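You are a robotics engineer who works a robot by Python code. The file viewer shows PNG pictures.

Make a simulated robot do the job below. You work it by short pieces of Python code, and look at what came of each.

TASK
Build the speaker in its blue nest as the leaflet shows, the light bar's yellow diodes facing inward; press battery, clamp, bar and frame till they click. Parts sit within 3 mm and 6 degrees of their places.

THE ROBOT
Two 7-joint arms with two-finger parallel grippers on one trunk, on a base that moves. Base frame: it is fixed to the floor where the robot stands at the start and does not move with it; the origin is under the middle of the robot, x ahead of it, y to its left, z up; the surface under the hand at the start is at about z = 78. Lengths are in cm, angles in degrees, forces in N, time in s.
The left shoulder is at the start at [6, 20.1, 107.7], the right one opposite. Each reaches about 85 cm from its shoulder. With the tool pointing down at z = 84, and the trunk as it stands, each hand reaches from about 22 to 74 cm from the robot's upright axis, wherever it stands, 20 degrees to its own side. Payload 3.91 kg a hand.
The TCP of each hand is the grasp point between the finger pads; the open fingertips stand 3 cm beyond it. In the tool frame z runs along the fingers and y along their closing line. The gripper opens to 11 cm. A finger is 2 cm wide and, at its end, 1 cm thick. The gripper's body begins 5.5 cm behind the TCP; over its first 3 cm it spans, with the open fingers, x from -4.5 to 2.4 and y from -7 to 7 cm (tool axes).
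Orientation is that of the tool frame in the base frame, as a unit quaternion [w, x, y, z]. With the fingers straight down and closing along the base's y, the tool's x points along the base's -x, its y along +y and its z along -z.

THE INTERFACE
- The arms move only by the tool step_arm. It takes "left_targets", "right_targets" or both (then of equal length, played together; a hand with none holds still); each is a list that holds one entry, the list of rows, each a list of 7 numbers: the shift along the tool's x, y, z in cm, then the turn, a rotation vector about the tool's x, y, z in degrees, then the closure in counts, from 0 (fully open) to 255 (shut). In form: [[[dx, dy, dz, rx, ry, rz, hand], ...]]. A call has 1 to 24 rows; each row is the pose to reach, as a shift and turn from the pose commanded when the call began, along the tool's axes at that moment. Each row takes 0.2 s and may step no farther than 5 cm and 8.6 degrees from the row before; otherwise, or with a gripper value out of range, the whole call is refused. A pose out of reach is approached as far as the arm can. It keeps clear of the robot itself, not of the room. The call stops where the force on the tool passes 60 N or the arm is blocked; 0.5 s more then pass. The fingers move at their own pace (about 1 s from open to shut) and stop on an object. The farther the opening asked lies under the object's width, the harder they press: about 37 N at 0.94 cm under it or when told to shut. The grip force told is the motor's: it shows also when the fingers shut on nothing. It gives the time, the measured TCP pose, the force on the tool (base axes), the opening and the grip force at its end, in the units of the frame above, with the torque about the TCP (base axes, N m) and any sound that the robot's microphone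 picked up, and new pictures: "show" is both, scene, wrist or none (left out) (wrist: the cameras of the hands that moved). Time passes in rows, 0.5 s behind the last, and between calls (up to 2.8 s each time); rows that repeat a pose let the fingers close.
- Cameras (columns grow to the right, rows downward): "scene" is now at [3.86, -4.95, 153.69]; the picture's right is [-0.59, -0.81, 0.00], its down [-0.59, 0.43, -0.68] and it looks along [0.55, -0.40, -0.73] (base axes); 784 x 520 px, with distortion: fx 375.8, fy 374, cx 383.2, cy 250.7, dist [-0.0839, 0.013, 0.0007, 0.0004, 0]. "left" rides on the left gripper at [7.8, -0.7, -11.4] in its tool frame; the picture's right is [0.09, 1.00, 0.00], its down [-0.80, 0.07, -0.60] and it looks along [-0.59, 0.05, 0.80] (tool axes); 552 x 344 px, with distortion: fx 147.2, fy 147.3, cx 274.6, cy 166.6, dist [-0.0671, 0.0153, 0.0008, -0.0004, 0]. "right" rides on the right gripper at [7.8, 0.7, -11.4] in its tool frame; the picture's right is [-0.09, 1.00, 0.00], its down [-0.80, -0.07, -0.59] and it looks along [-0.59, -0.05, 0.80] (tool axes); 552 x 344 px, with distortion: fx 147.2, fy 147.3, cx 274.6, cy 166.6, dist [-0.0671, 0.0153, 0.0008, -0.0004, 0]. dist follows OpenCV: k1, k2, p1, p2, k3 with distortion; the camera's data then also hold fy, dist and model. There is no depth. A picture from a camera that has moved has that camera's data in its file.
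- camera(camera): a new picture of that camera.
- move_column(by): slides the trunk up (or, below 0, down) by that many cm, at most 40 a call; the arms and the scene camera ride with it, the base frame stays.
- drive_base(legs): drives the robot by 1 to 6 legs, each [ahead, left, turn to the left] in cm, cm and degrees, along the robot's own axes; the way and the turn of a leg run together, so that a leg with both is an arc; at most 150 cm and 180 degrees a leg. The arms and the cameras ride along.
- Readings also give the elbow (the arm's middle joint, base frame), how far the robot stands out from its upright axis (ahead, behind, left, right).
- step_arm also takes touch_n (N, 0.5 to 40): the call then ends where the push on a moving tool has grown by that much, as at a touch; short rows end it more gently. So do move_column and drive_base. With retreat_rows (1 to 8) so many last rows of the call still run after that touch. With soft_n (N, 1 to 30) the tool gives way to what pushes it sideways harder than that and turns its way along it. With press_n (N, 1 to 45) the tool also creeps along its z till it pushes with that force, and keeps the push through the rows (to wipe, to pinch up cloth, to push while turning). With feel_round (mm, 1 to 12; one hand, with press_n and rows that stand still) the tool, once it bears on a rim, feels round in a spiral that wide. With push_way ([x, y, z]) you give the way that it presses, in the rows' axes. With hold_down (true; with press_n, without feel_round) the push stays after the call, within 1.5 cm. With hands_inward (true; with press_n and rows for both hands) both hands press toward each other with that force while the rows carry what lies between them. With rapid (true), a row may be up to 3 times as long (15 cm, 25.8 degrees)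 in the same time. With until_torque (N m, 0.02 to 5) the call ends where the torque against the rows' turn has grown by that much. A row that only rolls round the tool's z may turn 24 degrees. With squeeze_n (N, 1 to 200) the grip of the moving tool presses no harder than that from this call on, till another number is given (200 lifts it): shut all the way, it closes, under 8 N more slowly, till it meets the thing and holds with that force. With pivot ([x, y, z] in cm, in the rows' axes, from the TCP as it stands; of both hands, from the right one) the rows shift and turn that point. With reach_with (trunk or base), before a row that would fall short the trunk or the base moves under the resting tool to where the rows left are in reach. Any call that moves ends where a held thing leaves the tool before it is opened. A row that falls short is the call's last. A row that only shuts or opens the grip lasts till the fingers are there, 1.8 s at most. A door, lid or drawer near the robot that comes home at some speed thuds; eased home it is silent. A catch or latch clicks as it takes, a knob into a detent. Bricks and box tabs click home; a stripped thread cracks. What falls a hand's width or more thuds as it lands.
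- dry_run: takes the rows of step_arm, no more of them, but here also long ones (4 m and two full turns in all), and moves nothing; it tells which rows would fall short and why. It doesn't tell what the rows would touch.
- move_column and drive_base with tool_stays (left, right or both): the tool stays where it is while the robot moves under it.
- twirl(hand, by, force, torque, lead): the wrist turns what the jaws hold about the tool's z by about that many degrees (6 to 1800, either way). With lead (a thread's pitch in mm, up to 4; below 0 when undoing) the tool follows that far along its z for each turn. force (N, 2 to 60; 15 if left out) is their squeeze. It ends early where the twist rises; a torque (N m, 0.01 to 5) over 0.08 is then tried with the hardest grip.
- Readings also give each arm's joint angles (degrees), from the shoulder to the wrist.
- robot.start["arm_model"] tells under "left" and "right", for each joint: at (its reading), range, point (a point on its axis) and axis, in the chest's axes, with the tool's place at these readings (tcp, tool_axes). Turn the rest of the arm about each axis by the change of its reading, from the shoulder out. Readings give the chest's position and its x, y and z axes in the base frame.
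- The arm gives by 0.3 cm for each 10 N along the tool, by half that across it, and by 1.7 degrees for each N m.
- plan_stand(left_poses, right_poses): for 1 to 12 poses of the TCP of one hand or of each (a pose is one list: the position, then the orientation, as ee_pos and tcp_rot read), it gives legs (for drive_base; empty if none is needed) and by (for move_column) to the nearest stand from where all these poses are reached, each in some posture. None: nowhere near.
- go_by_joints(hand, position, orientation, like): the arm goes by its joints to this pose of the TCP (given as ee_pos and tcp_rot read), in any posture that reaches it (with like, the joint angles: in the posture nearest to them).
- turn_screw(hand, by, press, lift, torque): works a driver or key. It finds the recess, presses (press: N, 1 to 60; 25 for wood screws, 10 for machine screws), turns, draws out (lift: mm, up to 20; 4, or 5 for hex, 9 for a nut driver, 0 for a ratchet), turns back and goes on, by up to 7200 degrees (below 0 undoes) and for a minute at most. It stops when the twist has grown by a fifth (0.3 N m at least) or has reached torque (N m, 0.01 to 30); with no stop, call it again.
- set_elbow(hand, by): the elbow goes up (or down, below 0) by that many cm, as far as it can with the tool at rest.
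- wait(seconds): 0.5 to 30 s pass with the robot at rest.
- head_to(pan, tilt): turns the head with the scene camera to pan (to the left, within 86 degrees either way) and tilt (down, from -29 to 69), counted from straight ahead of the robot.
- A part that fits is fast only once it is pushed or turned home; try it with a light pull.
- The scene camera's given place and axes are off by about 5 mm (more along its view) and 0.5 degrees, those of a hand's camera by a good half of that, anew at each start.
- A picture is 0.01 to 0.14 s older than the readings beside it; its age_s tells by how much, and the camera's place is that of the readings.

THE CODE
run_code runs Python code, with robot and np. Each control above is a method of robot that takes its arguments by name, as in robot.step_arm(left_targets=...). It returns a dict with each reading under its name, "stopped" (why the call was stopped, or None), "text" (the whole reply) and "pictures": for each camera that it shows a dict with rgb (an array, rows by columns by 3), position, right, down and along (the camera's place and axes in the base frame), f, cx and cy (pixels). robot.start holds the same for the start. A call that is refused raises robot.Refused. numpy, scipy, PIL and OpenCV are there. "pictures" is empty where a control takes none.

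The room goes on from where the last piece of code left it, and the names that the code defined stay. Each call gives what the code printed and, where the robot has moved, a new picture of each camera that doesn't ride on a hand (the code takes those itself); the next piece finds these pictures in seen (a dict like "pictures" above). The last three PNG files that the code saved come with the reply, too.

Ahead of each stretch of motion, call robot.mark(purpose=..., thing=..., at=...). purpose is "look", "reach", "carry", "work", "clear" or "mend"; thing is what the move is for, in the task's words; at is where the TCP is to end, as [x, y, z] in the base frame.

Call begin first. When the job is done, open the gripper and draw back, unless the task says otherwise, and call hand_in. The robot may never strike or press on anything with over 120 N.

Request:
begin()

```text
The code runs in /workdir/runs/start0.
time: 0.0
left_ee_pos: [44.45, 2.99, 111.02]
left_tcp_rot: [-0.001, 0.0, 1.0, -0.001]
left_wrist_force: [0.3, -0.2, -0.4]
left_wrist_torque: [-0.02, 0.02, 0.04]
left_opening: 11.02
left_grasp_force: 0.2
left_joint angles: [-36.1, 29.9, -5.5, 84.2, -14.7, 77.0, 35.8]
left_elbow: [19.65, 20.68, 138.65]
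right_ee_pos: [36.94, -24.92, 106.98]
right_tcp_rot: [-0.002, 0.0, 1.0, 0.0]
right_wrist_force: [0.3, -0.3, 0.7]
right_wrist_torque: [0.0, -0.02, -0.02]
right_opening: 11.02
right_grasp_force: 0.1
right_joint angles: [-9.3, 4.6, -5.2, 110.9, -21.3, 67.4, 12.9]
right_elbow: [8.41, -31.23, 139.33]
trunk travel left (down, up): [-52.1, 6.9]
robot x, y, heading: [0.4, -0.04, -0.1]
stands out: [49.7, 28.7, 29.7, 37.9]
chest position: [0.23, 0.05, 107.66]
chest axes: [[1.0, 0.0, -0.0015], [0.0, 1.0, 0.0006], [0.0015, -0.0006, 1.0]]
head pan, tilt: [-36.3, 46.9]
at 0 s; pictures: scene
```

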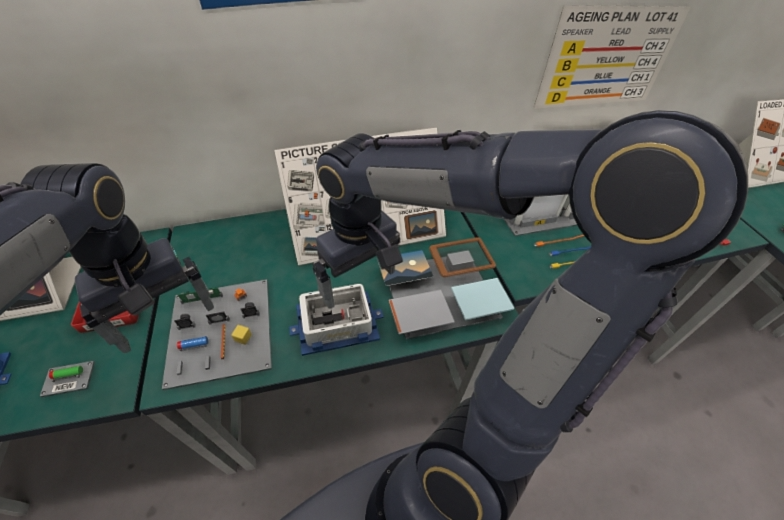

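```python
from PIL import Image
import cv2
print({k:v for k,v in robot.start.items() if k not in('pictures','text')})
P={}
for c in ['scene','left','right']:
    r=robot.camera(camera=c)
    p=r['pictures'][c]; P[c]=p
    print(c,{k:v for k,v in p.items() if k!='rgb'})
    im=Image.fromarray(p['rgb']); im=im.resize((im.width*2,im.height*2),Image.LANCZOS); im.save(c+'.png')
```

```text
{'stopped': None, 'time': 0.0, 'left_ee_pos': [44.45, 2.99, 111.02], 'left_tcp_rot': [-0.001, 0.0, 1.0, -0.001], 'left_wrist_force': [0.3, -0.2, -0.4], 'left_wrist_torque': [-0.02, 0.02, 0.04], 'left_opening': 11.02, 'left_grasp_force': 0.2, 'left_joint angles': [-36.1, 29.9, -5.5, 84.2, -14.7, 77.0, 35.8], 'left_elbow': [19.65, 20.68, 138.65], 'right_ee_pos': [36.94, -24.92, 106.98], 'right_tcp_rot': [-0.002, 0.0, 1.0, 0.0], 'right_wrist_force': [0.3, -0.3, 0.7], 'right_wrist_torque': [0.0, -0.02, -0.02], 'right_opening': 11.02, 'right_grasp_force': 0.1, 'right_joint angles': [-9.3, 4.6, -5.2, 110.9, -21.3, 67.4, 12.9], 'right_elbow': [8.41, -31.23, 139.33], 'trunk travel left (down, up)': [-52.1, 6.9], 'robot x, y, heading': [0.4, -0.04, -0.1], 'stands out': [49.7, 28.7, 29.7, 37.9], 'chest position': [0.23, 0.05, 107.66], 'chest axes': [[1.0, 0.0, -0.0015], [0.0, 1.0, 0.0006], [0.0015, -0.0006, 1.0]], 'head pan, tilt': [-36.3, 46.9], 'arm_model': {'left': {'at': [-36.11, 29.92, -5.52, 84.21, -14.73, 76.98, 35.78], 'range': [[-129.0, 129.0], [-84.0, 118.0], [-147.0, 147.0], [2.0, 152.0], [-164.0, 164.0], [-115.0, 115.0], [-172.0, 172.0]], 'point': [[5.86, 14.67, -15.1], [5.84, 20.2, 0.02], [9.91, 20.42, 9.3], [19.41, 20.93, 30.97], [27.31, 15.24, 28.74], [44.09, 3.15, 24.0], [44.1, 3.15, 17.0]], 'axis': [[-0.0014, 0.3434, 0.9392], [0.5898, 0.7587, -0.2766], [-0.4016, -0.0215, -0.9156], [0.5196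, 0.8179, -0.2472], [-0.7908, 0.5699, 0.2233], [0.5848, 0.8112, 0.0007], [-0.0021, 0.0007, 1.0]], 'slides': [False, False, False, False, False, False, False], 'tcp': [44.13, 3.14, 3.5], 'tool_axes': [[-1.0, 0.0001, -0.0021], [0.0001, 1.0, -0.0006], [0.0021, -0.0007, -1.0]]}, 'right': {'at': [-9.34, 4.64, -5.24, 110.91, -21.27, 67.4, 12.86], 'range': [[-129.0, 129.0], [-84.0, 118.0], [-147.0, 147.0], [2.0, 152.0], [-164.0, 164.0], [-115.0, 115.0], [-172.0, 172.0]], 'point': [[5.86, -14.57, -15.08], [5.84, -20.08, 0.04], [6.63, -23.41, 9.59], [8.49, -31.2, 31.85], [17.48, -29.15, 28.03], [36.59, -24.79, 19.92], [36.61, -24.79, 12.92]], 'axis': [[0.0014, 0.3424, -0.9396], [-0.1628, 0.9271, 0.3376], [0.0784, -0.3289, 0.9411], [-0.0722, 0.9397, 0.3344], [0.9008, 0.2054, -0.3826], [-0.2226, 0.9749, -0.0008], [0.0019, -0.0004, -1.0]], 'slides': [False, False, False, False, False, False, False], 'tcp': [36.63, -24.8, -0.58], 'tool_axes': [[-1.0, 0.0, -0.0019], [0.0, 1.0, -0.0004], [0.0019, -0.0004, -1.0]]}}}
scene {'position': array([  3.86,  -4.95, 153.69]), 'right': array([-5.918e-01, -8.061e-01,  4.000e-04]), 'down': array([-0.5899,  0.4327, -0.6818]), 'along': array([ 0.5494, -0.4038, -0.7316]), 'f': 375.8, 'cx': 383.2, 'cy': 250.7, 'fy': 374.0, 'dist': array([-0.0839,  0.013 ,  0.0007,  0.0004,  0.    ]), 'model': 'radial', 'age_s': 0.039}
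left {'position': array([ 36.69,   2.45, 122.32]), 'right': array([-8.760e-02,  9.961e-01,  5.000e-04]), 'down': array([0.8011, 0.0702, 0.5944]), 'along': array([ 0.5921,  0.0524, -0.8042]), 'f': 147.2, 'cx': 274.6, 'cy': 166.6, 'fy': 147.3, 'dist': array([-0.0671,  0.0153,  0.0008, -0.0004,  0.    ]), 'model': 'radial', 'age_s': 0.015}
right {'position': array([ 29.02, -24.  , 118.23]), 'right': array([0.0875, 0.9961, 0.0021]), 'down': array([ 0.8015, -0.0717,  0.5937]), 'along': array([ 0.5915, -0.0502, -0.8047]), 'f': 147.2, 'cx': 274.6, 'cy': 166.6, 'fy': 147.3, 'dist': array([-0.0671,  0.0153,  0.0008, -0.0004,  0.    ]), 'model': 'radial', 'age_s': 0.035}
at 0 s; pictures: scene.png, left.png, right.png
```

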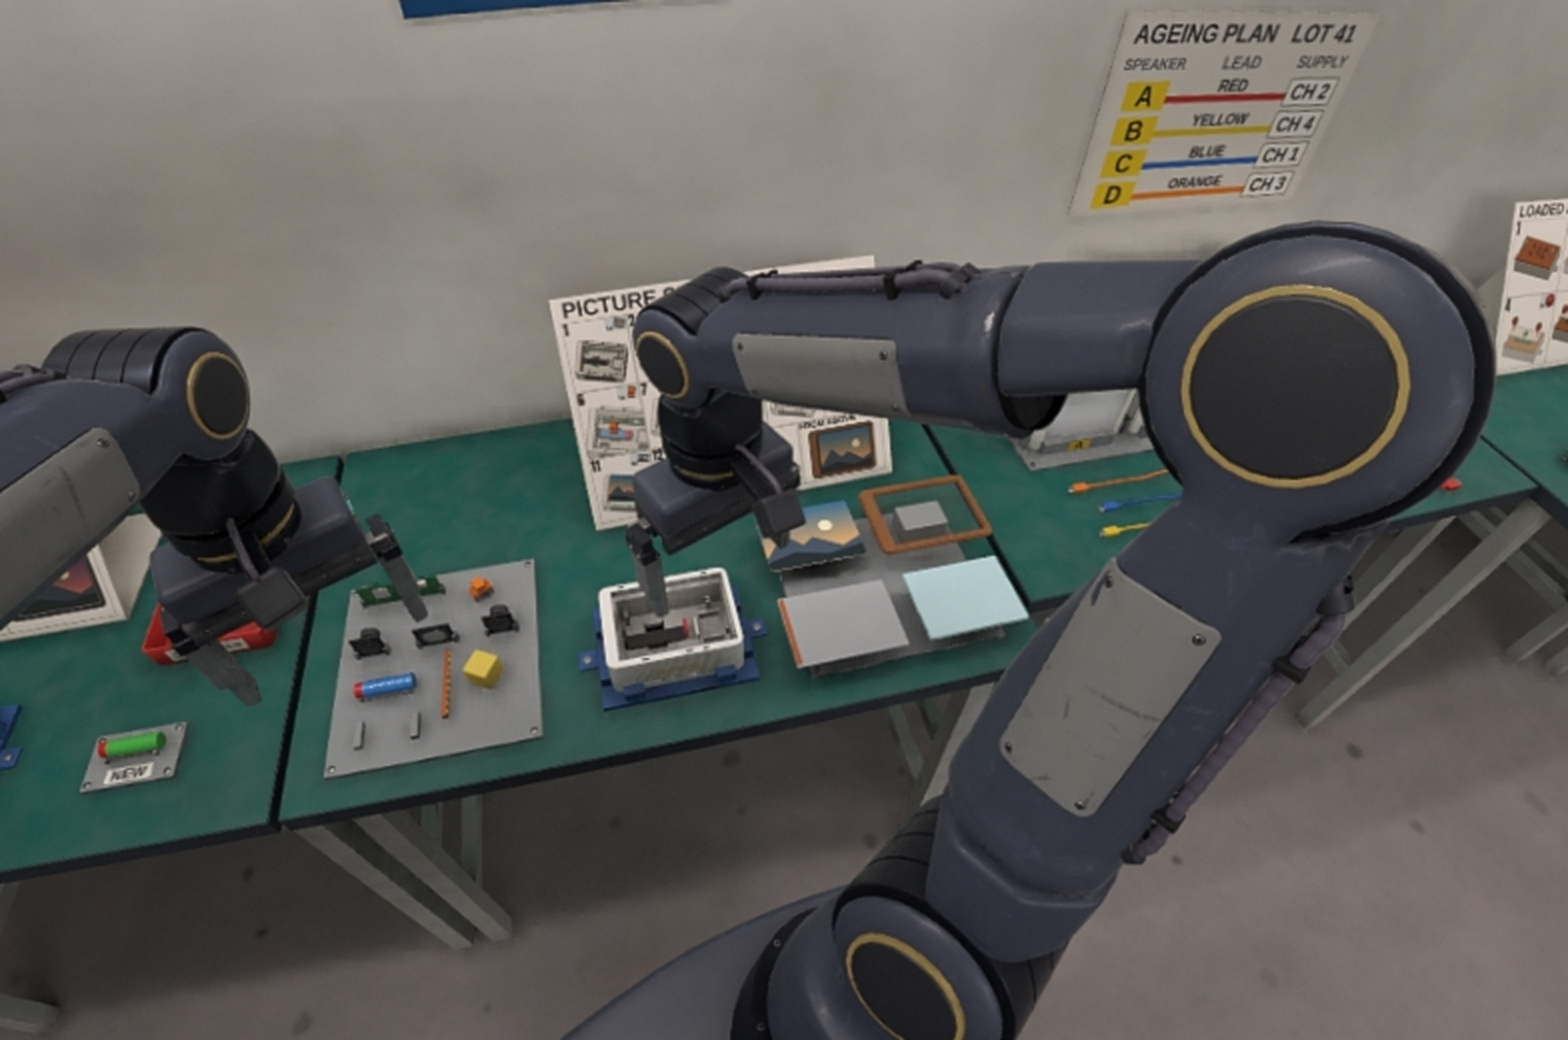

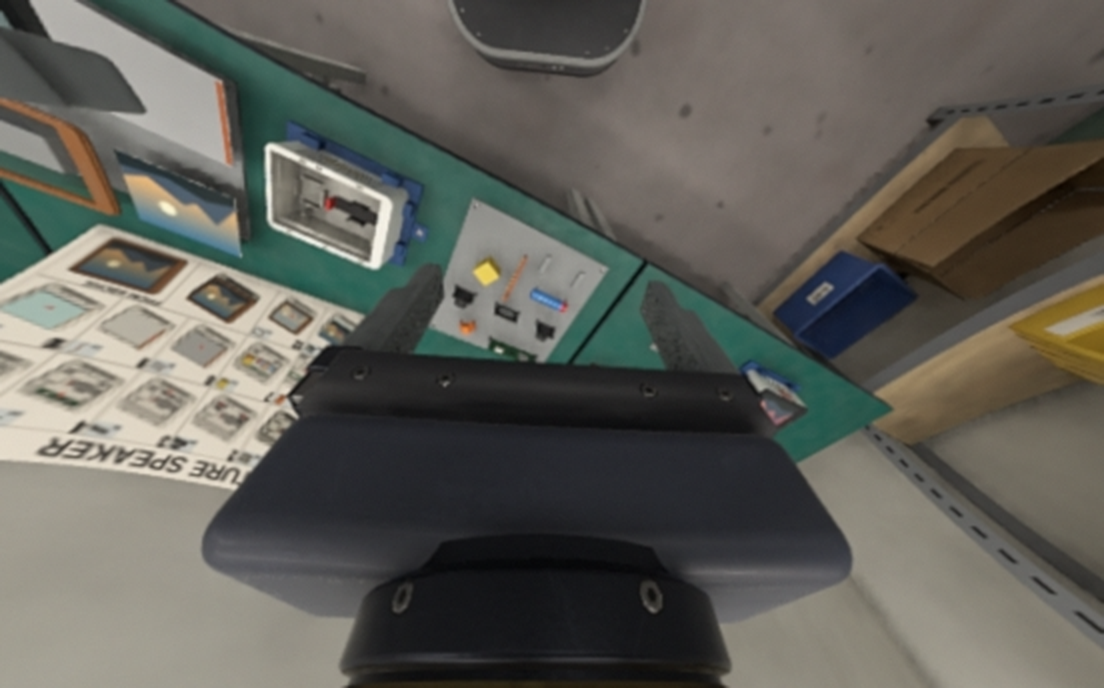

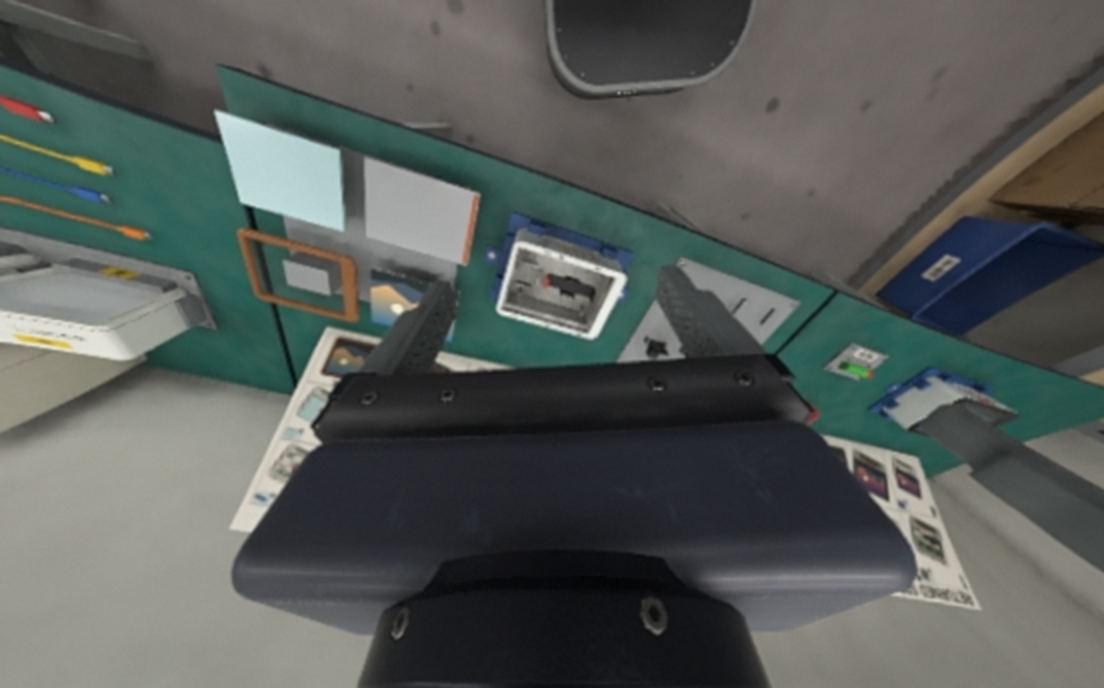

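```python
from scipy.spatial.transform import Rotation as Rot, Slerp
np.set_printoptions(precision=2,suppress=True,linewidth=160)
def KD(p): return np.array([[p['f'],0,p['cx']],[0,p['fy'],p['cy']],[0,0,1.]]),np.array(p['dist'],float)
def CR(p): return np.array([p['right'],p['down'],p['along']],float).T
def ray(p,uv):
    K,D=KD(p); uv=np.array(uv,float).reshape(-1,1,2)
    n=cv2.undistortPointsIter(uv,K,D,None,None,(3,100,1e-9)).reshape(-1,2)
    d=np.c_[n,np.ones(len(n))]@CR(p).T
    return d/np.linalg.norm(d,axis=1)[:,None]
def onz(p,uv,z):
    d=ray(p,uv); o=np.array(p['position'],float)
    return np.squeeze(o+d*((z-o[2])/d[:,2])[:,None])
def proj(p,X):
    X=np.array(X,float); sh=X.shape[:-1]
    c=(X.reshape(-1,3)-np.array(p['position']))@CR(p)
    x=c[:,0]/c[:,2]; y=c[:,1]/c[:,2]; r2=x*x+y*y
    k1,k2,p1,p2,k3=p['dist']
    f=1+k1*r2+k2*r2**2+k3*r2**3
    xd=x*f+2*p1*x*y+p2*(r2+2*x*x); yd=y*f+p1*(r2+2*y*y)+2*p2*x*y
    uv=np.c_[p['f']*xd+p['cx'],p['fy']*yd+p['cy']]
    uv[c[:,2]<=0]=-1e4
    return uv.reshape(sh+(2,))
def tri(obs):
    A=np.zeros((3,3));b=np.zeros(3)
    for p,uv in obs:
        d=ray(p,uv)[0];M=np.eye(3)-np.outer(d,d);A+=M;b+=M@np.array(p['position'])
    X=np.linalg.solve(A,b)
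    return X,[np.round(proj(p,X)-np.array(uv),1) for p,uv in obs]
def crop(p,x0,y0,x1,y1,s,name,grid=10):
    a=p['rgb'][y0:y1,x0:x1]
    a=cv2.resize(a,None,fx=s,fy=s,interpolation=cv2.INTER_CUBIC).copy()
    if grid:
        for x in range((x0//grid+1)*grid,x1,grid):
            X=int((x-x0+.5)*s); cv2.line(a,(X,0),(X,8),(255,255,0),1); 
            if x%(2*grid)==0: cv2.putText(a,str(x),(X-12,22),0,0.4,(255,255,0),1)
        for y in range((y0//grid+1)*grid,y1,grid):
            Y=int((y-y0+.5)*s); cv2.line(a,(0,Y),(8,Y),(255,255,0),1); 
            if y%(2*grid)==0: cv2.putText(a,str(y),(10,Y+4),0,0.4,(255,255,0),1)
    Image.fromarray(a).save(name)
S0=P['scene']
print(onz(S0,[[141,411],[300,380],[498,338],[171,229],[283,209]],78))
crop(S0,150,260,290,400,8,'a.png'); crop(S0,280,220,530,365,6,'b.png')
crop(P['left'],0,100,190,250,7,'c.png')
```

```text
[[ 53.77  19.68  78.  ]
 [ 40.95 -10.5   78.  ]
 [ 23.13 -51.66  78.  ]
 [105.57  -0.73  78.  ]
 [ 93.37 -32.2   78.  ]]
at 0 s; pictures: a.png, b.png, c.png
```

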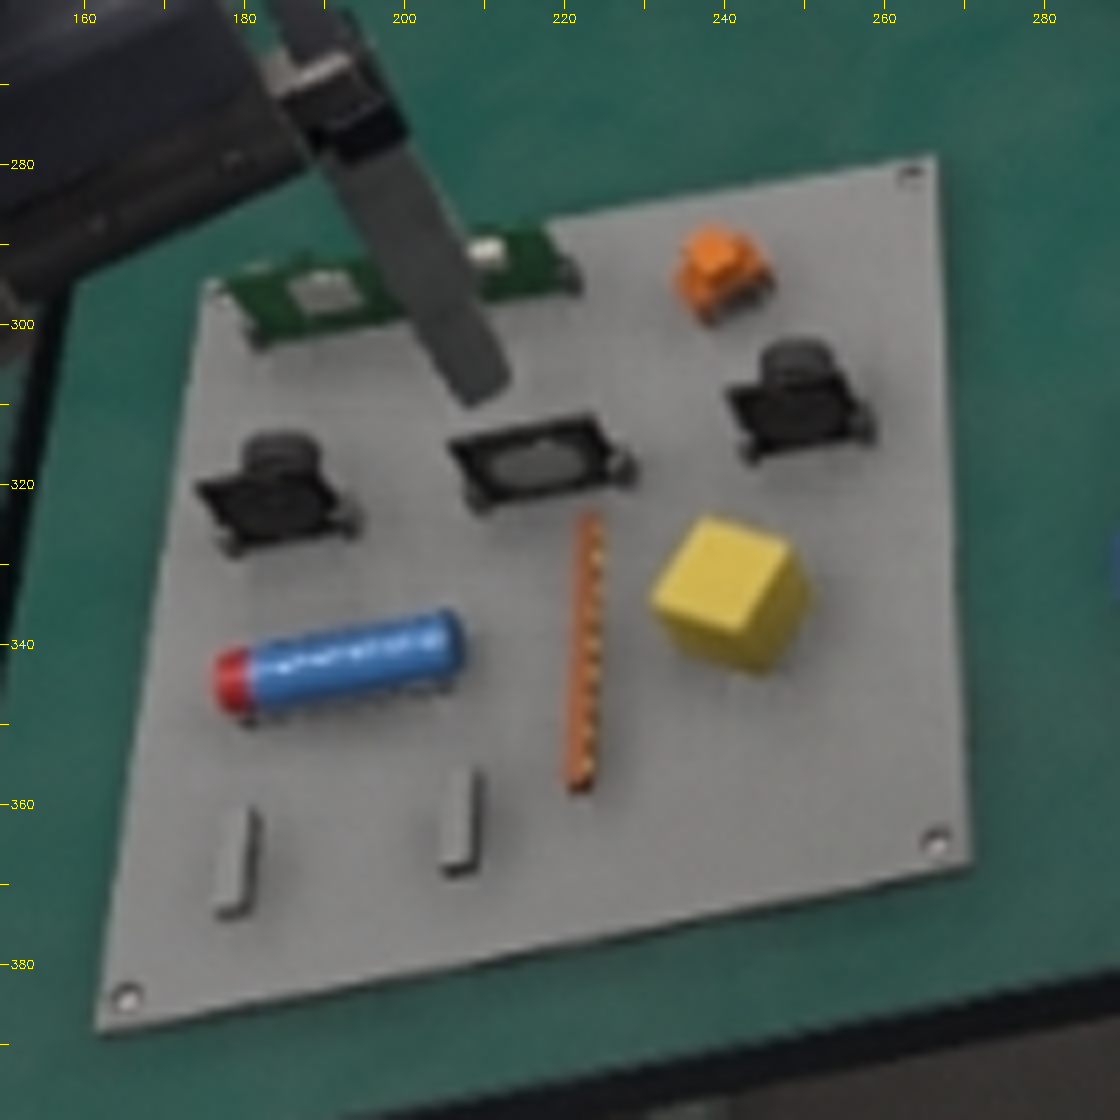

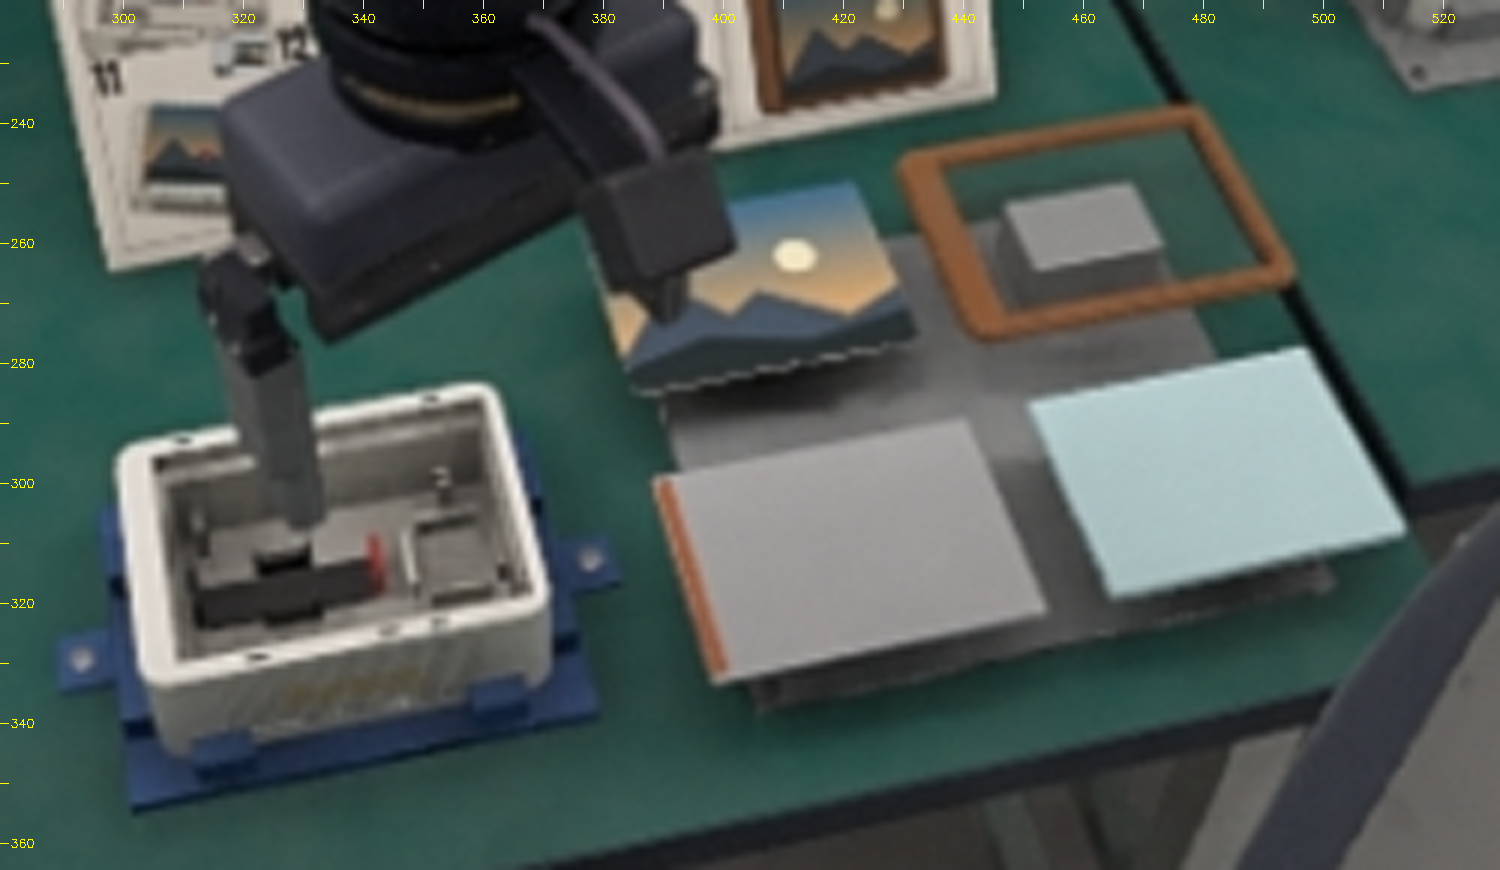

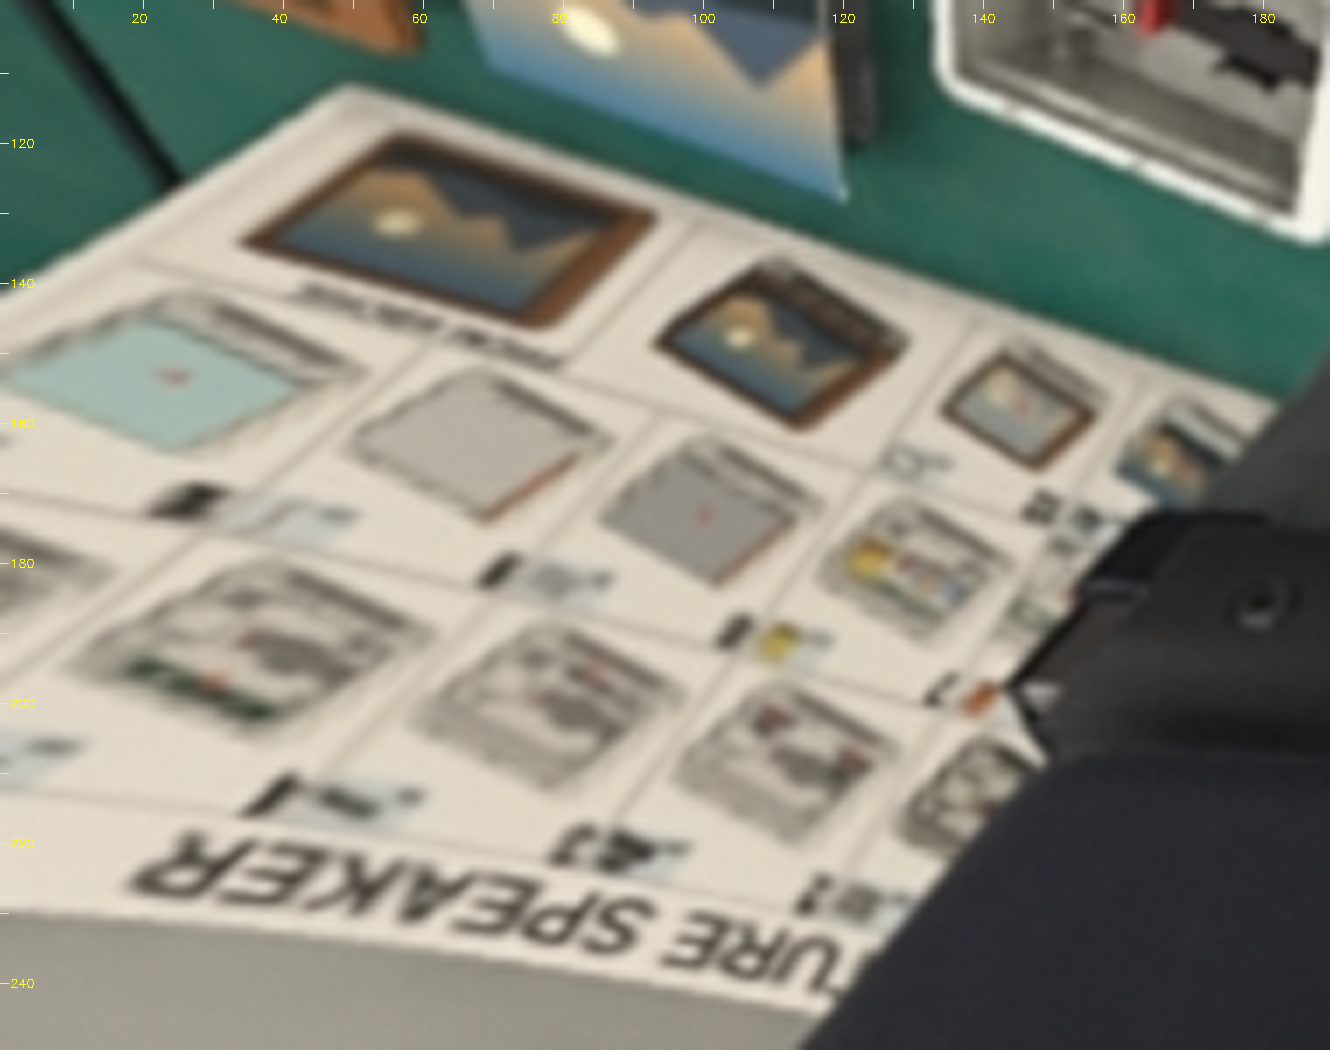

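```python
TH=np.radians(-23.2)
def setB(th):
    global TH,RB
    TH=th; RB=np.array([[np.sin(th),np.cos(th),0],[-np.cos(th),np.sin(th),0],[0,0,1.]])  # columns u (right), v (away), z
setB(TH)
def toB(X): return np.array(X,float)@RB
def frB(U): return np.array(U,float)@RB.T
for n,uv,z in [('tray',[[161.5,388],[270.5,367],[266,278.5],[174.5,294.5]],78.2),('nest',[[301,354],[379,338],[292.5,329],[377.5,312]],78.5),('leaf',[[297.5,264],[445,235]],78),('edge',[[141,411],[300,380],[498,338]],78),('tray2',[[405,338],[502,317]],78.2)]:
    print(n,toB(onz(S0,uv,z)))
R0=P['right'];L0=P['left']
for n,a,b in [('grey NL',[398.5,333],[240,96.5]),('grey NR',[453.5,320.5],[182.5,78.5]),('grey FL',[388,299],[234,132]),('cyan NR',[513.5,307.5],[107.5,55.5]),('cyan NL',[464.5,319],[170,74]),('cyan FL',[450.5,286.5],[172,115]),('leafTR',[436.5,128],[115.5,264]),('leafBR',[445,235],[163,163.5])]:
    X,e=tri([(S0,a),(R0,b)]);print(n,toB(X),e)
print(toB(onz(S0,[[228,474],[250,468],[20,515]],0)))
print(toB(onz(R0,[[315,48],[280,35],[360,33]],25)))
```

```text
tray [[-35.57  45.88  78.2 ]
 [-12.46  46.    78.2 ]
 [-12.8   71.26  78.2 ]
 [-36.07  71.15  78.2 ]]
nest [[-5.67 47.53 78.5 ]
 [11.89 47.64 78.5 ]
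 [-7.05 54.34 78.5 ]
 [13.08 54.56 78.5 ]]
leaf [[-4.42 74.63 78.  ]
 [37.73 76.22 78.  ]]
edge [[-39.27  41.67  78.  ]
 [ -6.48  41.77  78.  ]
 [ 38.37  41.61  78.  ]]
tray2 [[17.65 46.47 78.2 ]
 [41.61 46.55 78.2 ]]
grey NL [15.45 44.26 84.93] [array([ 0.5, -0.1]), array([0.5, 0.2])]
grey NR [27.33 44.25 85.26] [array([-0.4,  0.4]), array([-0.7,  0.1])]
grey FL [14.89 51.26 87.75] [array([ 0.7, -0.1]), array([0.6, 0.2])]
cyan NR [41.93 44.74 84.26] [array([-0.4,  1. ]), array([-1.2,  0.5])]
cyan NL [29.88 44.2  85.01] [array([-0.3,  0.4]), array([-0.6,  0.2])]
cyan FL [29.49 52.41 86.  ] [array([-0.4,  0.9]), array([-0.9,  0.5])]
leafTR [ 37.52  90.33 104.12] [array([1.3, 0.5]), array([1.2, 0.8])]
leafBR [35.85 71.91 81.88] [array([0.5, 1.8]), array([-0.3,  1.6])]
[[ -46.01   47.65    0.  ]
 [ -37.87   48.15    0.  ]
 [-121.85   47.27    0.  ]]
[[ -7.19  23.85  25.  ]
 [ 11.38  24.64  25.  ]
 [-25.46  10.96  25.  ]]
at 0 s; pictures: none, as the robot has not moved
```

```python
robot.mark(purpose='reach',thing='stand in front of the blue nest',at=list(frB([0,54,111])))
r=robot.drive_base(legs=[[0,0,-23.1],[10,-3,0]])
print(r['text'])
r=robot.head_to(pan=-3,tilt=52)
print(r['text'])
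```

```text
time: 2.7
left_ee_pos: [50.08, -21.53, 110.96]
left_tcp_rot: [-0.002, 0.2, 0.98, 0.001]
left_wrist_force: [0.0, -0.6, 0.1]
left_wrist_torque: [0.0, -0.03, -0.03]
left_opening: 11.02
left_grasp_force: 0.1
left_joint angles: [-36.0, 30.0, -5.5, 84.1, -14.7, 77.1, 35.7]
left_elbow: [33.95, 4.7, 138.41]
right_ee_pos: [32.19, -44.15, 106.95]
right_tcp_rot: [-0.001, 0.2, 0.98, 0.001]
right_wrist_force: [0.3, -0.3, 0.3]
right_wrist_torque: [0.01, -0.02, 0.04]
right_opening: 11.02
right_grasp_force: 0.0
right_joint angles: [-9.3, 4.8, -5.3, 110.7, -21.2, 67.5, 12.8]
right_elbow: [3.65, -38.52, 139.34]
trunk travel left (down, up): [-52.1, 6.9]
robot x, y, heading: [7.64, -6.46, -23.0]
stands out: [49.8, 28.7, 29.7, 37.9]
chest position: [8.04, -6.81, 107.75]
chest axes: [[0.9195, -0.393, -0.0021], [0.3931, 0.9195, 0.0007], [0.0016, -0.0014, 1.0]]
head pan, tilt: [-36.3, 46.9]
time: 4.1
left_ee_pos: [49.99, -21.23, 110.99]
left_tcp_rot: [-0.001, 0.201, 0.98, 0.001]
left_wrist_force: [-0.5, -0.1, -0.7]
left_wrist_torque: [0.02, 0.0, -0.01]
left_opening: 11.02
left_grasp_force: 0.1
left_joint angles: [-36.1, 30.0, -5.5, 84.1, -14.7, 77.1, 35.7]
left_elbow: [33.95, 4.7, 138.41]
right_ee_pos: [32.13, -44.21, 106.98]
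right_tcp_rot: [-0.001, 0.2, 0.98, 0.001]
right_wrist_force: [-0.4, -0.5, 0.2]
right_wrist_torque: [-0.01, 0.02, 0.0]
right_opening: 11.02
right_grasp_force: 0.0
right_joint angles: [-9.3, 4.7, -5.2, 110.8, -21.2, 67.5, 12.8]
right_elbow: [3.65, -38.52, 139.34]
trunk travel left (down, up): [-52.1, 6.9]
robot x, y, heading: [7.63, -6.45, -23.0]
stands out: [49.7, 28.7, 29.7, 37.9]
chest position: [8.08, -6.7, 107.77]
chest axes: [[0.9195, -0.3931, -0.0015], [0.3931, 0.9195, 0.0005], [0.0012, -0.0011, 1.0]]
head pan, tilt: [-3.1, 52.1]
at 4 s; pictures: scene
```

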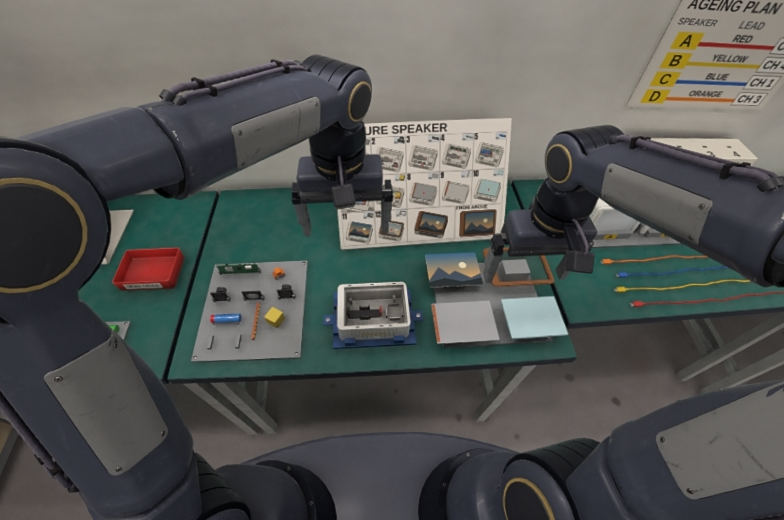

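```python
def shot(c,n=1):
    r=robot.camera(camera=c);p=dict(r['pictures'][c])
    if n>1:
        a=p['rgb'].astype(float)
        for i in range(n-1): a+=robot.camera(camera=c)['pictures'][c]['rgb']
        p['rgb']=(a/n+.5).astype(np.uint8)
    return p
S1=shot('scene',4);L1=shot('left',4);R1=shot('right',4)
print(robot.camera(camera='left')['text'])
crop(S1,335,110,520,255,8,'a.png'); crop(L1,0,0,552,344,3,'b.png',20); crop(R1,0,0,552,344,3,'c.png',20)
```

```text
taken
at 4 s; pictures: a.png, b.png, c.png
```

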